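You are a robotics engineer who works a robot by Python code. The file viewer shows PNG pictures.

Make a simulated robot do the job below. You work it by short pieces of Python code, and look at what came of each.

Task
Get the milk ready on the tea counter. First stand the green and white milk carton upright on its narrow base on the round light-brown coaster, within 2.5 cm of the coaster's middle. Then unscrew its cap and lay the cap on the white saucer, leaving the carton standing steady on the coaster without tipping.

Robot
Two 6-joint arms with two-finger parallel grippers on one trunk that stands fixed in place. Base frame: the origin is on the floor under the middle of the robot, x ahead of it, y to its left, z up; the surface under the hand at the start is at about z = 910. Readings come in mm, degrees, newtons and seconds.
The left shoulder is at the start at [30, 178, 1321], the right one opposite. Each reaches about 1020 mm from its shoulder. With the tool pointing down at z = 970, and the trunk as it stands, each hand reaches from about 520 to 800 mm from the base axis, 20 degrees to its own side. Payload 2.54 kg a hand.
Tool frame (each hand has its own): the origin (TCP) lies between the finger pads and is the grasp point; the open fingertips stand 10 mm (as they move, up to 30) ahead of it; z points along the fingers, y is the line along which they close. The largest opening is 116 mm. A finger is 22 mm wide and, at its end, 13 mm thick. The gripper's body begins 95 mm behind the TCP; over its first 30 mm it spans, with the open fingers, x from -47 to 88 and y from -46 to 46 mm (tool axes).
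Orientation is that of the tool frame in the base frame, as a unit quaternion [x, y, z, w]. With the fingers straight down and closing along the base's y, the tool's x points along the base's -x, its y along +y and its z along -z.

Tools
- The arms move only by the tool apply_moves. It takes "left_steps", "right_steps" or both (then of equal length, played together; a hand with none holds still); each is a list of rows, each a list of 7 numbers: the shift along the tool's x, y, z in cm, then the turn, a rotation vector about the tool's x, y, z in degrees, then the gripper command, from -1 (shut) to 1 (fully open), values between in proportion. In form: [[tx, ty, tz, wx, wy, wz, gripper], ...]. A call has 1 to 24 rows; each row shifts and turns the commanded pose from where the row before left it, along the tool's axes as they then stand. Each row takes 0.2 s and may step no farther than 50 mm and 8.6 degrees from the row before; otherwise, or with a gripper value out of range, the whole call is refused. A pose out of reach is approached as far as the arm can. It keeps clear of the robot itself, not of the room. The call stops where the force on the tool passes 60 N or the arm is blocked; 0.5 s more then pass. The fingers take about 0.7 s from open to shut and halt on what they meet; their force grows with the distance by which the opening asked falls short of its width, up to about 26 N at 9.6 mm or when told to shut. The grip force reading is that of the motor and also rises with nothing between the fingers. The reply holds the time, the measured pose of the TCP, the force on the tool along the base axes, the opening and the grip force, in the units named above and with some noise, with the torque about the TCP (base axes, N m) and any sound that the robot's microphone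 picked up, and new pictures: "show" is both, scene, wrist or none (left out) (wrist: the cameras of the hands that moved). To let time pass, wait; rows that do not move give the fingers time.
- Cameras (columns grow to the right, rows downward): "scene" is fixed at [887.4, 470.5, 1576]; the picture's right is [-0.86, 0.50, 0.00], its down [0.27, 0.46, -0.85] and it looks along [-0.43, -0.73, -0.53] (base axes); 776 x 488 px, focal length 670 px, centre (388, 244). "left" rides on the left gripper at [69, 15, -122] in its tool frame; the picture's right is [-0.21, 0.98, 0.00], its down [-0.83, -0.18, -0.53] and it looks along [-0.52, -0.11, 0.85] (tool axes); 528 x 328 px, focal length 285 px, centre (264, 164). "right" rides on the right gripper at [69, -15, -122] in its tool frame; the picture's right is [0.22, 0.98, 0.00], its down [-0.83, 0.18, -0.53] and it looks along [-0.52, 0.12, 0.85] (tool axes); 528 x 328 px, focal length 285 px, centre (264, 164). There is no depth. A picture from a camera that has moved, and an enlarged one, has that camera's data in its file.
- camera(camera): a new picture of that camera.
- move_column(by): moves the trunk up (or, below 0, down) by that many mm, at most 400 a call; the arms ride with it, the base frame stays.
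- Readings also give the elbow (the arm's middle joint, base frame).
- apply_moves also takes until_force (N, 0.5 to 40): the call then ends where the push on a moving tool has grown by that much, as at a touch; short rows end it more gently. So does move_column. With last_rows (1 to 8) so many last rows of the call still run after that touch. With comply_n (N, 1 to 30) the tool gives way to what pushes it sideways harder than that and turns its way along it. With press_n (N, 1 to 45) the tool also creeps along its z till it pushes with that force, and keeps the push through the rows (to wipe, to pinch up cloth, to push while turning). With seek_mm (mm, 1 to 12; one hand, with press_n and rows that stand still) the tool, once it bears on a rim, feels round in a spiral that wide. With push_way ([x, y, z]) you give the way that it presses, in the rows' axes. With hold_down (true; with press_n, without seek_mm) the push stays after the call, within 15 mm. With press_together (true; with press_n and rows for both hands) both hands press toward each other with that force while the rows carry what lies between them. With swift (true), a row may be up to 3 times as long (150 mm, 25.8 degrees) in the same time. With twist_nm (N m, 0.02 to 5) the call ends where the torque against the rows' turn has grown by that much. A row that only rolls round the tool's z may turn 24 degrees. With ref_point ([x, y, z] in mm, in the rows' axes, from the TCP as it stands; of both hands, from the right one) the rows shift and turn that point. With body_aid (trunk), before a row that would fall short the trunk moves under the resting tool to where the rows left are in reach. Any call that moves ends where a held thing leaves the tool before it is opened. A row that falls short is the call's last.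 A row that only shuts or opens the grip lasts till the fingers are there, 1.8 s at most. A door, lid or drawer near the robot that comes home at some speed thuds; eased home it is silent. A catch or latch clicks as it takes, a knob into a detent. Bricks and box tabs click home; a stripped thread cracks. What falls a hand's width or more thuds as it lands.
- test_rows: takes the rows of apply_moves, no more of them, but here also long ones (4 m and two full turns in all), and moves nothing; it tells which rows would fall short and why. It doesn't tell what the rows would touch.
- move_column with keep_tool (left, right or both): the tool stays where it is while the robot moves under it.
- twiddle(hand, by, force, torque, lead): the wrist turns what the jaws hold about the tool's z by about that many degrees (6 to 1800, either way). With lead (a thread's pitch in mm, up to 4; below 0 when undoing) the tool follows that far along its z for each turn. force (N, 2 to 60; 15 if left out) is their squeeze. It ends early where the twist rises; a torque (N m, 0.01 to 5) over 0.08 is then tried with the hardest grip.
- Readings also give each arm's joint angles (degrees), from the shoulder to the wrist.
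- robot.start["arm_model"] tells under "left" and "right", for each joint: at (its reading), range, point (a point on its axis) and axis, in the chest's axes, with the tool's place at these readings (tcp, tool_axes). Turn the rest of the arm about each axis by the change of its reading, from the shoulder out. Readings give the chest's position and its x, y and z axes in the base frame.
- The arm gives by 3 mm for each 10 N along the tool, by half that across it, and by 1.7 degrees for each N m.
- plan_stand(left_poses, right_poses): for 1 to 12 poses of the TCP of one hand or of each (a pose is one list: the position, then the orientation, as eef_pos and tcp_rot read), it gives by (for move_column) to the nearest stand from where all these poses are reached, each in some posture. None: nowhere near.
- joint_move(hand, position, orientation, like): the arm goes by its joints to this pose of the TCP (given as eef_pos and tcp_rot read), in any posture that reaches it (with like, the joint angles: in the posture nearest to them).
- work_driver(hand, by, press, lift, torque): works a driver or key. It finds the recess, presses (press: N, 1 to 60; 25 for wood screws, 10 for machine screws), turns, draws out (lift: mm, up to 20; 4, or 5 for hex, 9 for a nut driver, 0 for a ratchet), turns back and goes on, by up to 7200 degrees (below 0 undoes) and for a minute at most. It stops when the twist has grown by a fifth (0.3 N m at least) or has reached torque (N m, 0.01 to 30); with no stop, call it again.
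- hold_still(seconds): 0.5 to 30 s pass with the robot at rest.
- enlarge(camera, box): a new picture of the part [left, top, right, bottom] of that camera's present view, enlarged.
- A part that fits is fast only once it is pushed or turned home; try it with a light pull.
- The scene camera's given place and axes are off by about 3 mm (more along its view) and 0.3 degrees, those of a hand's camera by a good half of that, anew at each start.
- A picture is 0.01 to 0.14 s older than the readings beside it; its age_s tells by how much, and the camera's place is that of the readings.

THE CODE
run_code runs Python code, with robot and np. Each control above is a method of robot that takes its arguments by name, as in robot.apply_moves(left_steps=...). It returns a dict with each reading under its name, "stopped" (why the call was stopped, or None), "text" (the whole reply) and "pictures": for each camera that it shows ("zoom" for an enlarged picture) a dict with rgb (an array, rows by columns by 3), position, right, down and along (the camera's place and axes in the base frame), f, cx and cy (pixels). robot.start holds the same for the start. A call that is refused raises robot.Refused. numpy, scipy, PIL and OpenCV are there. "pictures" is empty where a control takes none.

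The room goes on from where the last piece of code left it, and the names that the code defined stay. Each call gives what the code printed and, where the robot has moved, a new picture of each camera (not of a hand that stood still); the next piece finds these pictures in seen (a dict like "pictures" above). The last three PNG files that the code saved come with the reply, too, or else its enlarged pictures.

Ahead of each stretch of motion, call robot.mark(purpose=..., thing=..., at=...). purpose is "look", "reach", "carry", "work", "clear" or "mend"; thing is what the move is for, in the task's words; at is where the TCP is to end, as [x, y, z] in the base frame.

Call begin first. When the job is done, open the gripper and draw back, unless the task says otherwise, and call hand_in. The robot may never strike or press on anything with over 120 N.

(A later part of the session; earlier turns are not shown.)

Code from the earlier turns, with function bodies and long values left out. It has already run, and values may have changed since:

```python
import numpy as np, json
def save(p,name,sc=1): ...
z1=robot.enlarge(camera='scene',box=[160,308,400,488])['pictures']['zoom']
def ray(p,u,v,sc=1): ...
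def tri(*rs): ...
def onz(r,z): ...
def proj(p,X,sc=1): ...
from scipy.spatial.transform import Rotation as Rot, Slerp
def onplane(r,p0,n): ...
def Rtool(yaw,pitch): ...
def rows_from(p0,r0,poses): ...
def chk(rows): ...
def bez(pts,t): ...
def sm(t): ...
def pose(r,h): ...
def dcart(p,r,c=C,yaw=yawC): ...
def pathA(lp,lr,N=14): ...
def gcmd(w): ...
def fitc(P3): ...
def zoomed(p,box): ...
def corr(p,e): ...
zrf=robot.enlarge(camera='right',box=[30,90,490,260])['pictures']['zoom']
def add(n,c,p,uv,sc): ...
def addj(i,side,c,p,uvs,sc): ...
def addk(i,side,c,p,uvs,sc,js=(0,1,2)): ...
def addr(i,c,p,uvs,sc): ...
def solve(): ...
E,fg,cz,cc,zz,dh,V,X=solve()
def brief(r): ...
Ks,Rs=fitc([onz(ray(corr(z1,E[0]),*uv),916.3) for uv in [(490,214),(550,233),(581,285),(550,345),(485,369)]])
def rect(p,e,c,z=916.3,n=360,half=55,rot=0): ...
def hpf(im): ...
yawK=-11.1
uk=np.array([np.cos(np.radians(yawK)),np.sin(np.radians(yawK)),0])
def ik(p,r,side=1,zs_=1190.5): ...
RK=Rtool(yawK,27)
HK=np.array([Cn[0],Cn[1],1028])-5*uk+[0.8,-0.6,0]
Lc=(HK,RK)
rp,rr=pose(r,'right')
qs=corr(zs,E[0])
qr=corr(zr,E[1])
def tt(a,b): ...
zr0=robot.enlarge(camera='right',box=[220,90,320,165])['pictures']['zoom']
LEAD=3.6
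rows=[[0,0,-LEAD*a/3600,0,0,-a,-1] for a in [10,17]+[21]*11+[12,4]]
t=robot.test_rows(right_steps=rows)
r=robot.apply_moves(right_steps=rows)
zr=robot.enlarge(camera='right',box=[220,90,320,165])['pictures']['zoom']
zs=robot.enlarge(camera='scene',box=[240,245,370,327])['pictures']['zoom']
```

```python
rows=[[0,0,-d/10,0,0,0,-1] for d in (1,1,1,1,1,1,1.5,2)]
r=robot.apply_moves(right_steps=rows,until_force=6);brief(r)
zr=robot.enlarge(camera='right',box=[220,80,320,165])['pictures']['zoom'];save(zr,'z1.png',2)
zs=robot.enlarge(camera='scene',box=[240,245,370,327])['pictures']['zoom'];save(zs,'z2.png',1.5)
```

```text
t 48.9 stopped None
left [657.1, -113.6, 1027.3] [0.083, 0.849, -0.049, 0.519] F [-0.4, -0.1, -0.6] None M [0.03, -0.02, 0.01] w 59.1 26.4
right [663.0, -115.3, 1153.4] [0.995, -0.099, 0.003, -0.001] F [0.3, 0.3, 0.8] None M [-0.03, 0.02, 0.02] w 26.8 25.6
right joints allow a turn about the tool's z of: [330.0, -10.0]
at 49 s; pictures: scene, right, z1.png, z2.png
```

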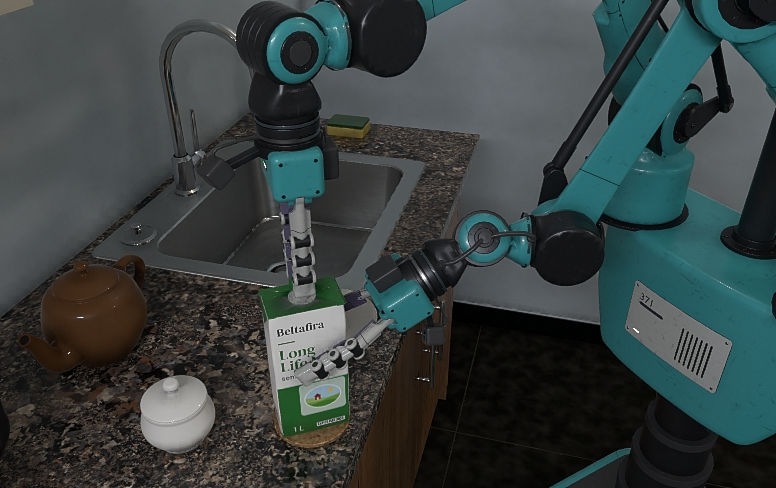

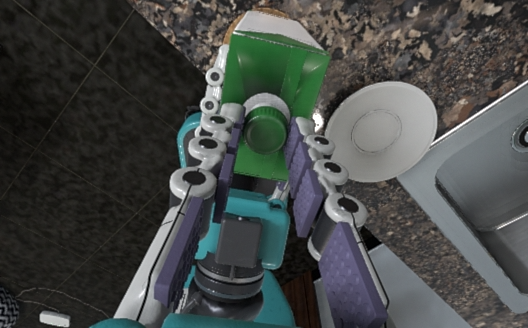

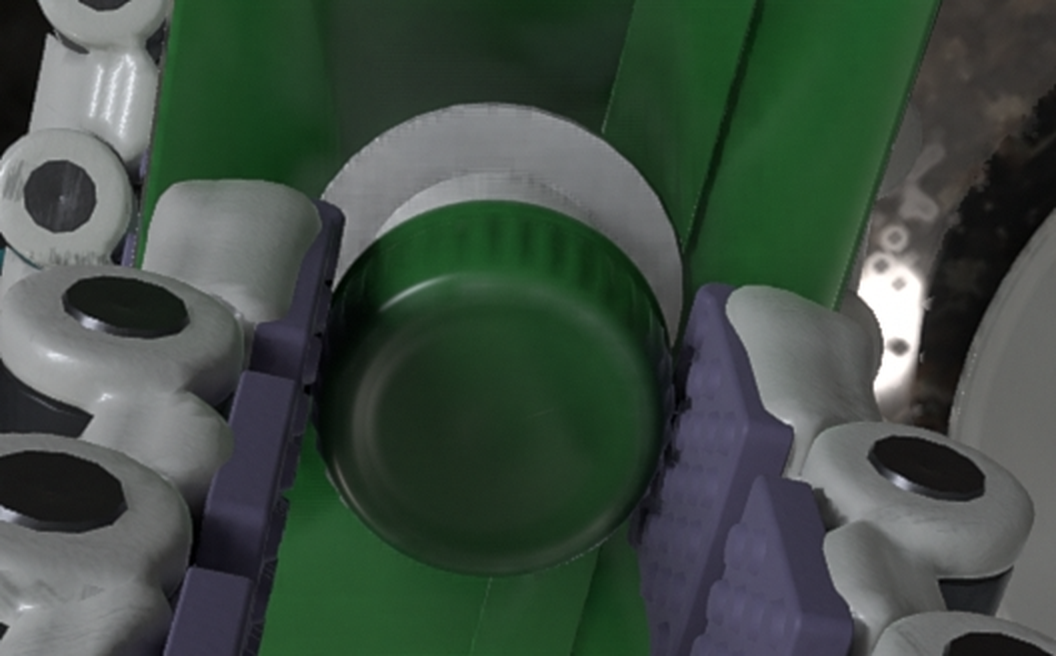

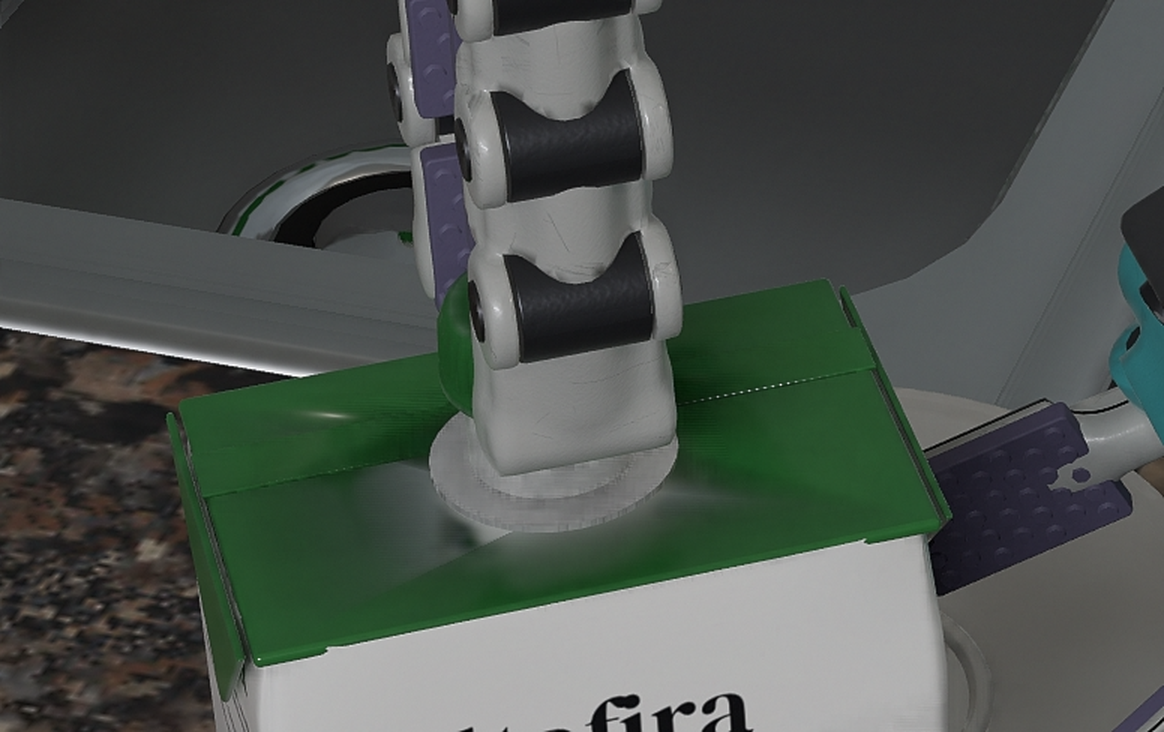

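```python
for h in (914,917,920): print(h,fitc([onz(ray(corr(z1,E[0]),*uv),h) for uv in [(462,42),(520,7),(577,42),(520,78)]]),fitc([onz(ray(corr(zrf,E[1]),*uv,3),h) for uv in [(652,187),(711,128),(771,187),(712,247)]]))
rp,rr=pose(r,'right');Rc=(rp,rr)
SA=np.array([562.7,-272.5,961.]);RS=Rtool(180-15,90)
N=15;sr=Slerp([0,1],Rot.concatenate([rr,RS]))
U=rp+[0,0,13]
poses=[(rp+[0,0,5],rr,-1),(U,rr,-1)]
for i in range(1,N+1):
    t=i/N;s=0.45*t+0.55*sm(t)
    poses.append((bez([U,U+[-5,-20,45],[SA[0]+5,SA[1]-5,1210],SA+[0,0,70],SA],s),sr(s),-1))
rows=rows_from(*Rc,poses);print(chk(rows));print(np.array([p[0] for p in poses]))
t=robot.test_rows(right_steps=rows+[[0,0,1.8,0,0,0,-1]]);print(t['text'])
if 'fall short' not in t['text']:
    robot.mark(purpose='carry',thing='cap',at=[562.7,-272.5,947])
    r=robot.apply_moves(right_steps=rows);brief(r);Rc=(SA,RS)
```

```text
914 (array([ 560.05, -277.56]), np.float64(32.48366077502154)) (array([ 564.68, -273.04]), np.float64(33.33142975393265))
917 (array([ 561.53, -274.14]), np.float64(32.335762089302776)) (array([ 563.71, -272.94]), np.float64(33.146859769464925))
920 (array([ 563.02, -270.72]), np.float64(32.1878634035797)) (array([ 562.75, -272.85]), np.float64(32.962289785001275))
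(17, array([ 5.  ,  8.  ,  7.51, 11.14, 15.49, 20.08, 24.24, 27.66, 30.4 ,
       32.59, 34.04, 34.23, 32.57, 28.87, 23.49, 17.28, 11.2 ]), array([0.  , 0.  , 0.14, 0.18, 0.22, 0.25, 0.28, 0.3 , 0.31, 0.31, 0.31,
       0.3 , 0.28, 0.25, 0.22, 0.18, 0.14]))
[[ 663.   -115.3  1158.4 ]
 [ 663.   -115.3  1166.4 ]
 [ 661.59 -119.21 1172.65]
 [ 657.85 -127.07 1179.6 ]
 [ 651.03 -139.72 1185.39]
 [ 641.06 -156.97 1187.91]
 [ 628.59 -177.57 1185.15]
 [ 614.79 -199.55 1175.56]
 [ 601.07 -220.65 1158.52]
 [ 588.75 -238.94 1134.53]
 [ 578.75 -253.15 1105.25]
 [ 571.48 -262.91 1073.26]
 [ 566.81 -268.66 1041.55]
 [ 564.26 -271.41 1012.93]
 [ 563.12 -272.35  989.48]
 [ 562.76 -272.51  972.2 ]
 [ 562.7  -272.5   961.  ]]
right hand would fall short: row 11, 14 (row 11: joint 6 at its end (1 is at the shoulder); short by 24.0 mm and 1.0 degrees; no clear posture reaches the last pose from here; it does with the tool turned by [-13.0, -8.0, 0.0] degrees about the base axes; with body_aid the robot looks for a place from which the rows are in reach)
at 49 s; pictures: scene
```

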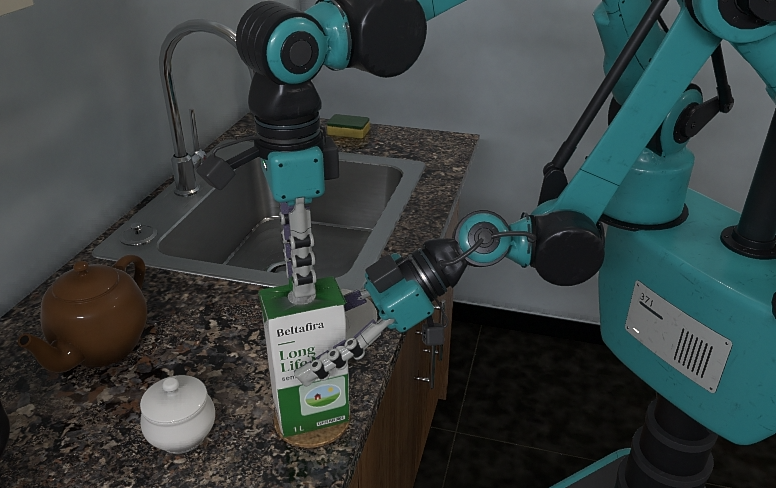

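```python
RS=Rtool(140,90);sr=Slerp([0,1],Rot.concatenate([rr,RS]))
poses=[(rp+[0,0,5],rr,-1),(U,rr,-1)]
for i in range(1,N+1):
    t=i/N;s=0.45*t+0.55*sm(t)
    poses.append((bez([U,U+[-5,-20,35],[SA[0]+5,SA[1]-5,1200],SA+[0,0,70],SA],s),sr(min(1,s*1.3)),-1))
rows=rows_from(*Rc,poses)
t=robot.test_rows(right_steps=rows+[[0,0,1.8,0,0,0,-1]]);print(t['text'])
if 'fall short' not in t['text']:
    robot.mark(purpose='carry',thing='cap',at=[562.7,-272.5,948])
    r=robot.apply_moves(right_steps=rows);brief(r);Rc=(SA,RS)
    zs=robot.enlarge(camera='scene',box=[250,260,390,360])['pictures']['zoom'];save(zs,'z2.png',1.5)
```

```text
every row is in reach
t 53.0 stopped None
left [656.7, -114.2, 1027.1] [0.083, 0.849, -0.049, 0.519] F [-0.5, -0.7, -0.6] None M [0.0, -0.06, -0.01] w 59.1 26.2
right [561.6, -270.5, 962.5] [0.94, -0.34, -0.005, 0.003] F [0.8, -0.4, -0.1] None M [0.01, 0.01, 0.01] w 26.8 26.2
right joints allow a turn about the tool's z of: [320.0, -20.0]
at 53 s; pictures: scene, right, z2.png
```

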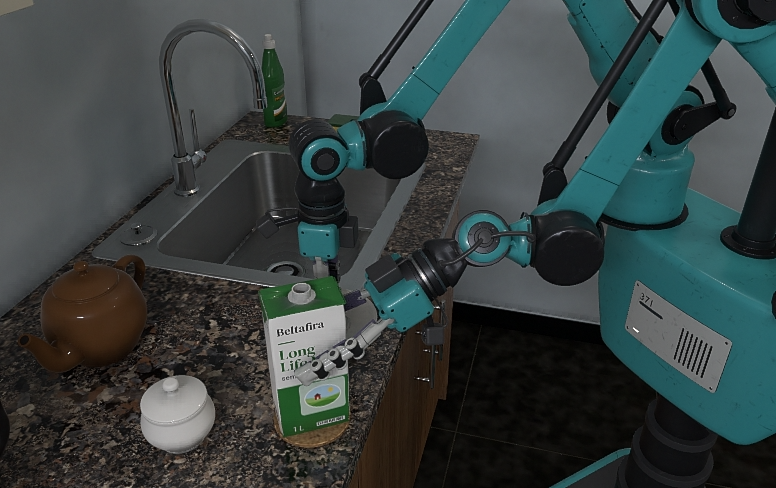

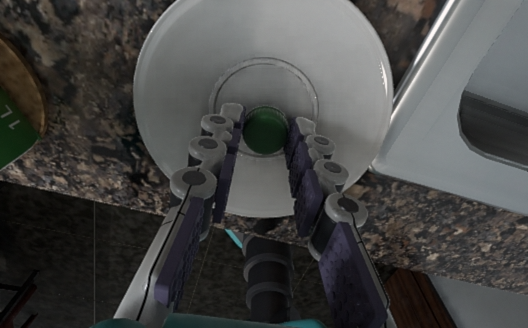

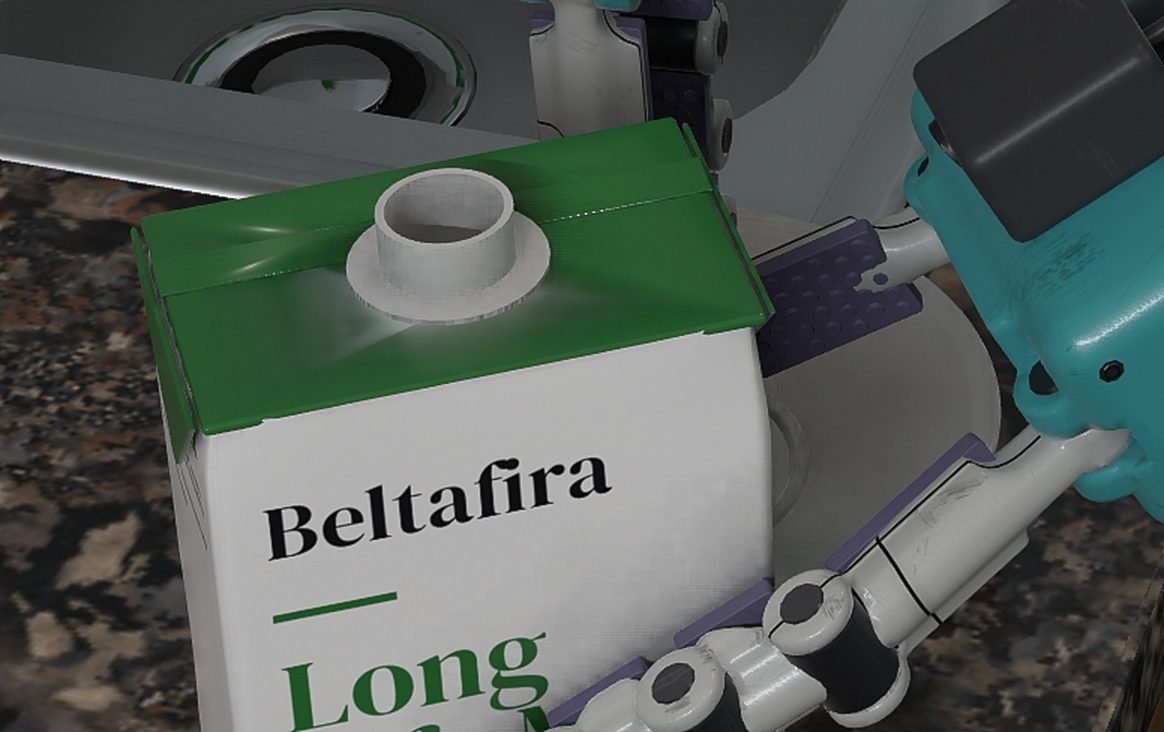

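```python
q=corr(seen['right'],E[1]);print(fitc([onz(ray(q,*uv),919) for uv in [(210,103),(264,58),(318,103),(226,72),(304,73)]]))
poses=[(SA+[min(1,d/8)*1,-min(1,d/8)*1.5,-d],RS,-1) for d in (4,7.5,10,11.5,13,14.5,16,17.5,19,20.5,22)]
r=robot.apply_moves(right_steps=rows_from(*Rc,poses),until_force=2.5);brief(r)
zr=robot.enlarge(camera='right',box=[190,50,340,190])['pictures']['zoom'];save(zr,'z1.png',2)
```

```text
(array([ 563.41, -272.29]), np.float64(33.93082230901816))
t 55.1 stopped stopped in row 8 (right hand): the force on the tool changed by as much as was asked; the commanded pose now lies on the row's line, as far along as the tool got
left [656.7, -114.2, 1027.1] [0.082, 0.849, -0.049, 0.519] F [0.4, 0.3, -0.3] None M [-0.02, 0.03, -0.01] w 59.1 25.7
right [561.9, -274.0, 948.4] [0.94, -0.34, -0.005, 0.003] F [-0.1, 0.2, -0.1] None M [0.0, 0.04, 0.01] w 26.8 25.9
right joints allow a turn about the tool's z of: [320.0, -20.0]
stopped in row 8 (right hand): the force on the tool changed by as much as was asked; the commanded pose now lies on the row's line, as far along as the tool got
at 55 s; pictures: scene, right, z1.png
```

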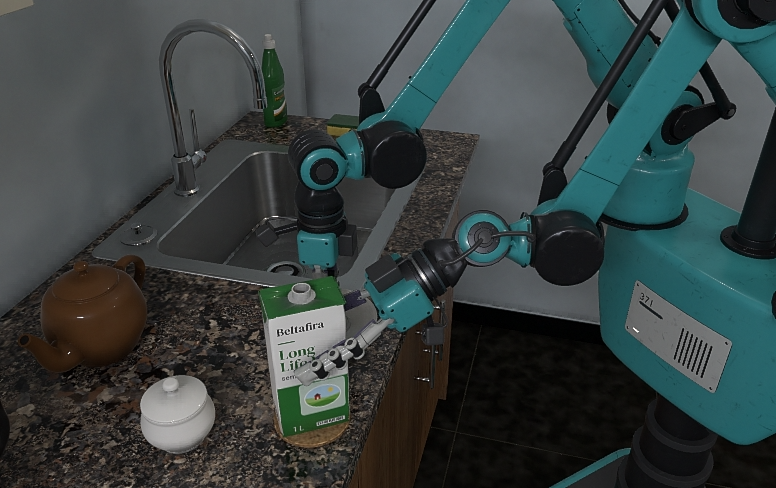

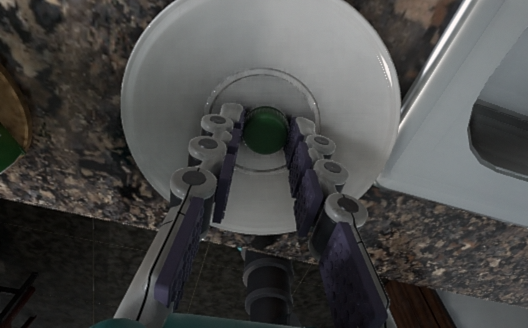

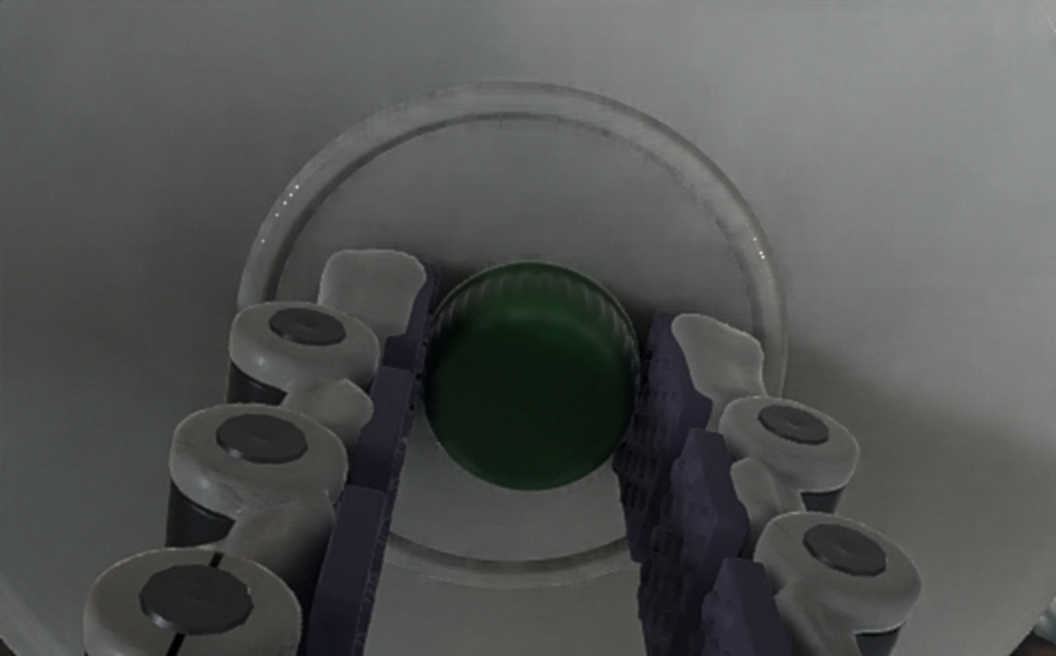

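```python
rp,rr=pose(r,'right');Rc=(rp,rr)
LE=HK-135*uk+[0,0,100];RLE=Rtool(yawK-4,36);RE=rp+[-10,-15,170]
N=11;sl=Slerp([0,1],Rot.concatenate([RK,RLE]));lpz=[];rpz=[]
for i in range(1,N+1):
    t=i/N;s=0.3*t+0.7*sm(t)
    lpz.append((bez([HK,HK-70*uk+[0,0,40],LE+[0,15,0]],s),sl(s*s),gcmd(min(116,95+7*i))))
    rpz.append((bez([rp,rp+[0,0,90],RE],s),rr,gcmd(min(116,38+max(0,i-3)*16))))
print(np.array([ik(p,q_) for p,q_,g in lpz]))
lr_=rows_from(*Lc,lpz);rr_=rows_from(*Rc,rpz)
t=robot.test_rows(left_steps=lr_,right_steps=rr_);print(t['text'])
if 'fall short' not in t['text']:
    robot.mark(purpose='clear',thing='cap and milk carton',at=RE.tolist())
    r=robot.apply_moves(left_steps=[[0]*6+[gcmd(95)]],right_steps=[[0]*6+[gcmd(38)]]);brief(r)
    if r['left_opening']>80 and r['right_opening']>33:
        r=robot.apply_moves(left_steps=lr_,right_steps=rr_);brief(r)
        zs=robot.enlarge(camera='scene',box=[220,265,420,460])['pictures']['zoom'];save(zs,'z2.png',2)
        zr=robot.enlarge(camera='right',box=[60,0,400,200])['pictures']['zoom'];save(zr,'z1.png',2)
```

```text
[[-31.36  44.63 156.49]
 [-31.74  42.95 156.85]
 [-32.19  40.59 157.08]
 [-32.64  37.59 156.97]
 [-33.04  33.98 156.35]
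 [-33.34  29.89 155.07]
 [-33.51  25.5  153.13]
 [-33.53  21.11 150.68]
 [-33.45  17.11 148.04]
 [-33.32  13.92 145.68]
 [-33.21  11.95 144.11]]
every row is in reach
t 55.9 stopped None
left [656.9, -114.7, 1027.3] [0.083, 0.849, -0.048, 0.519] F [0.1, -0.2, -0.7] [-0.62, 0.1, -0.2] M [-0.06, 0.0, 0.02] w 95.1 0.1
right [561.6, -273.8, 948.3] [0.94, -0.34, -0.001, 0.003] F [-0.8, 0.5, -0.2] [-0.19, 0.29, -0.1] M [0.01, 0.0, -0.02] w 37.8 0.1
left joints allow a turn about the tool's z of: [210.0, -130.0]
right joints allow a turn about the tool's z of: [320.0, -20.0]
t 58.7 stopped None
left [524.2, -73.1, 1129.2] [0.116, 0.884, -0.059, 0.449] F [-0.2, -0.1, 0.0] None M [0.01, 0.0, -0.01] w 115.8 0.0
right [551.9, -289.5, 1117.2] [0.941, -0.339, -0.004, 0.002] F [-0.2, 0.1, 0.0] None M [-0.05, -0.02, 0.02] w 115.7 0.1
left joints allow a turn about the tool's z of: [200.0, -140.0]
right joints allow a turn about the tool's z of: [320.0, -20.0]
at 59 s; pictures: scene, right, left, z2.png, z1.png
```

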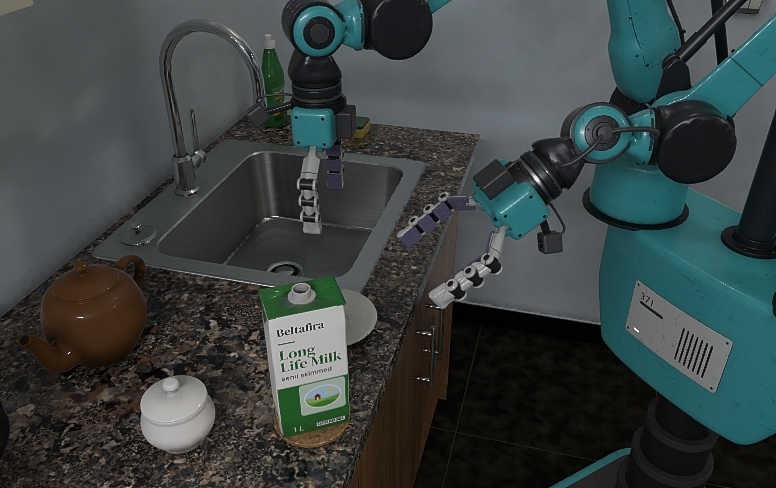

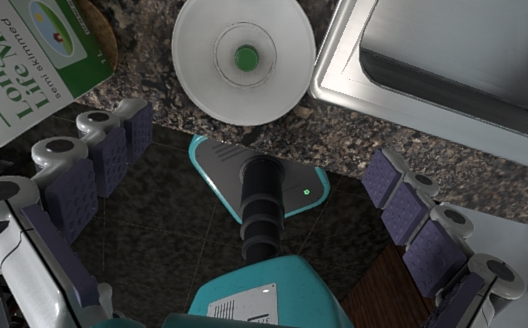

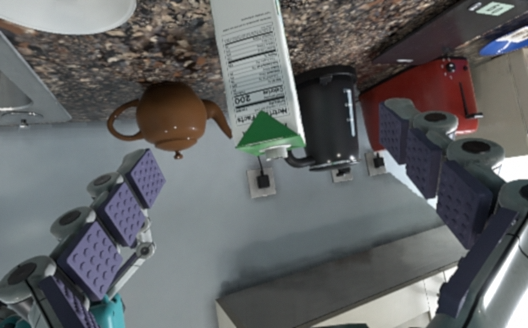

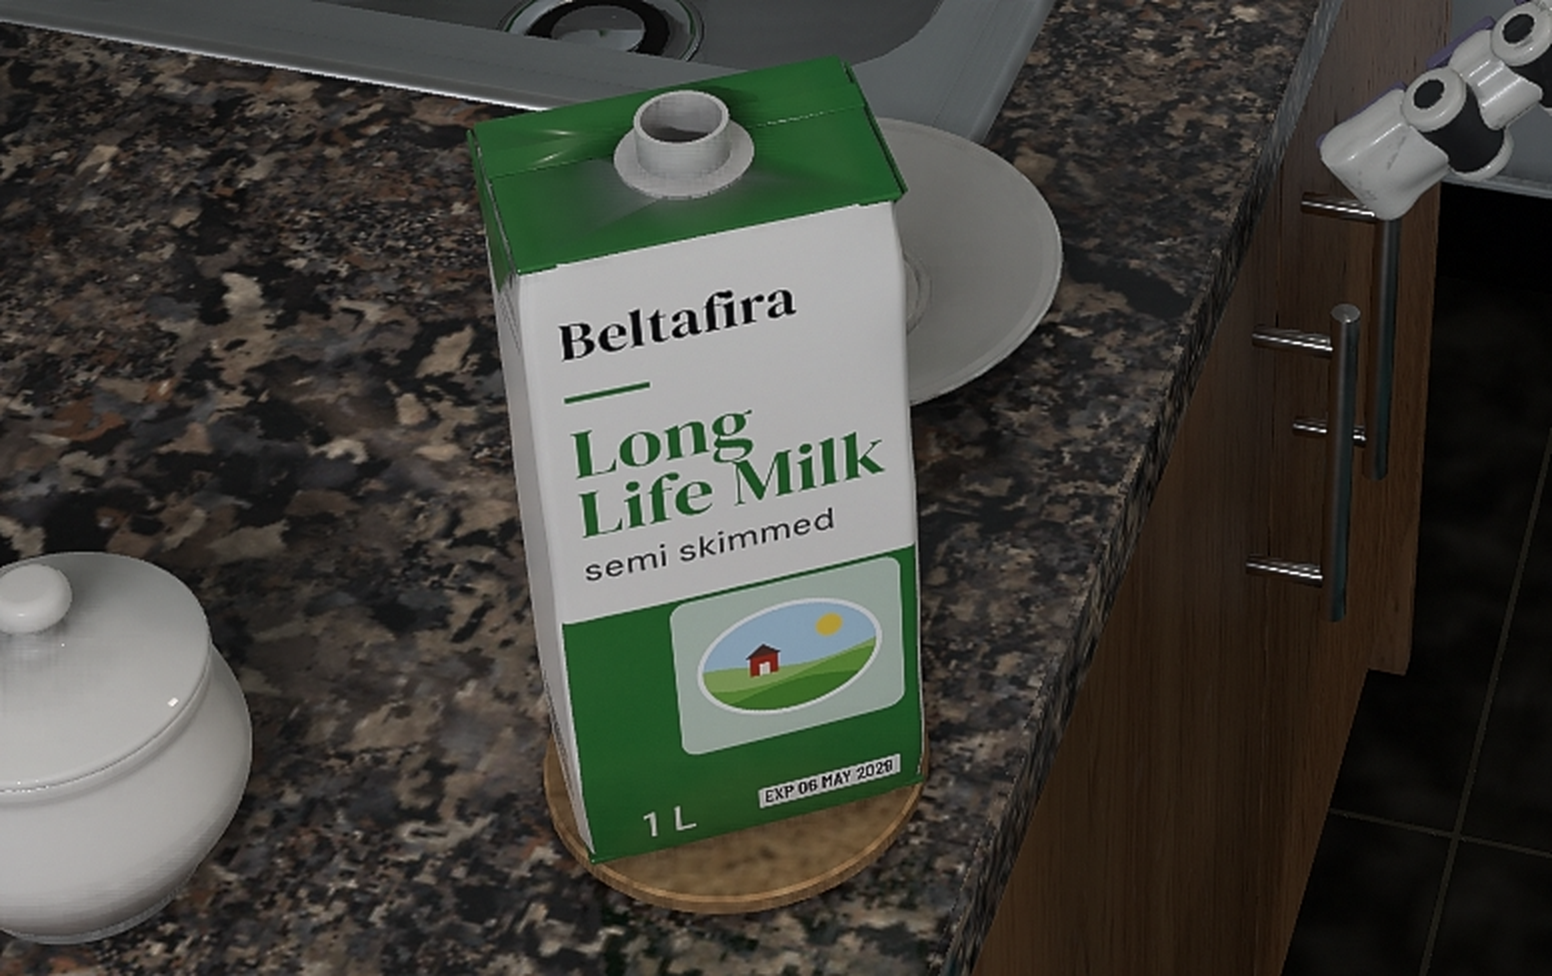

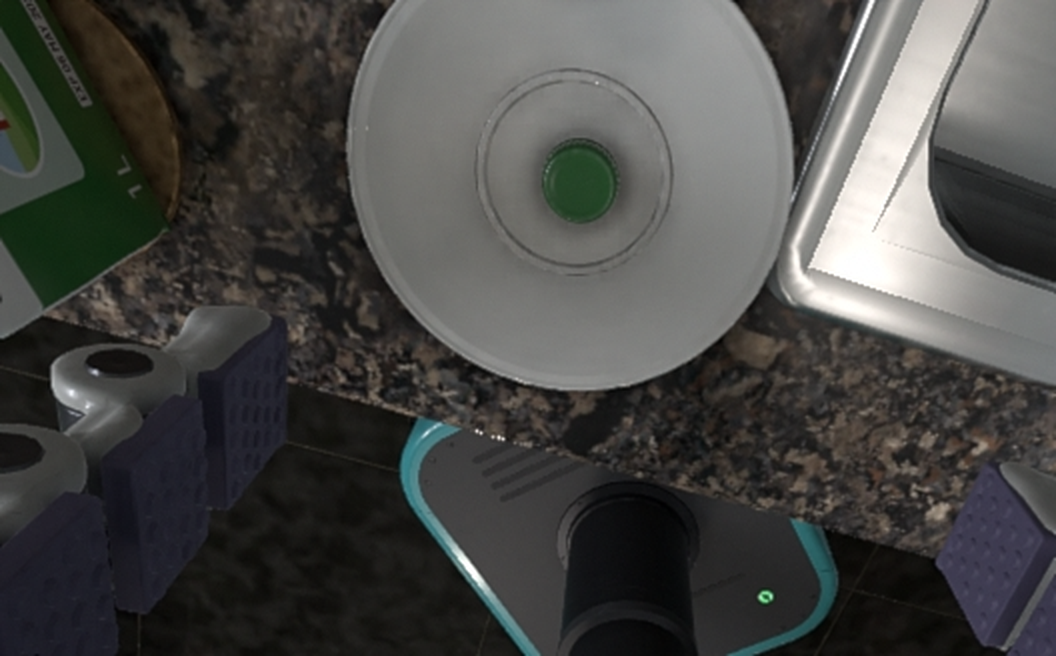

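```python
q=corr(zs,E[0]);z=917
Kf,Rf=fitc([onz(ray(q,*uv,2),z) for uv in [(545,775),(560,826),(620,874),(720,897),(830,873),(900,822),(928,760)]])
a=onz(ray(q,590,864,2),z);b=onz(ray(q,924,781,2),z);d=(a-b)/np.linalg.norm(a-b)
c=(a+b)/2+28.5*np.array([d[1],-d[0],0])
print('coaster',Kf,Rf,'start',Ks,'carton base',c,'offset',np.linalg.norm(c[:2]-Kf),'neck',onz(ray(q,684,152,2),1111.7))
```

```text
coaster [ 660.76 -115.26] 50.227860462917704 start [ 660.47 -114.89] carton base [ 661.27 -116.99  917.  ] offset 1.8017841376213377 neck [ 662.83 -113.53 1111.7 ]
at 59 s; pictures: none, as the robot has not moved
```

Request:
hand_in()

```text
Handed in.
```

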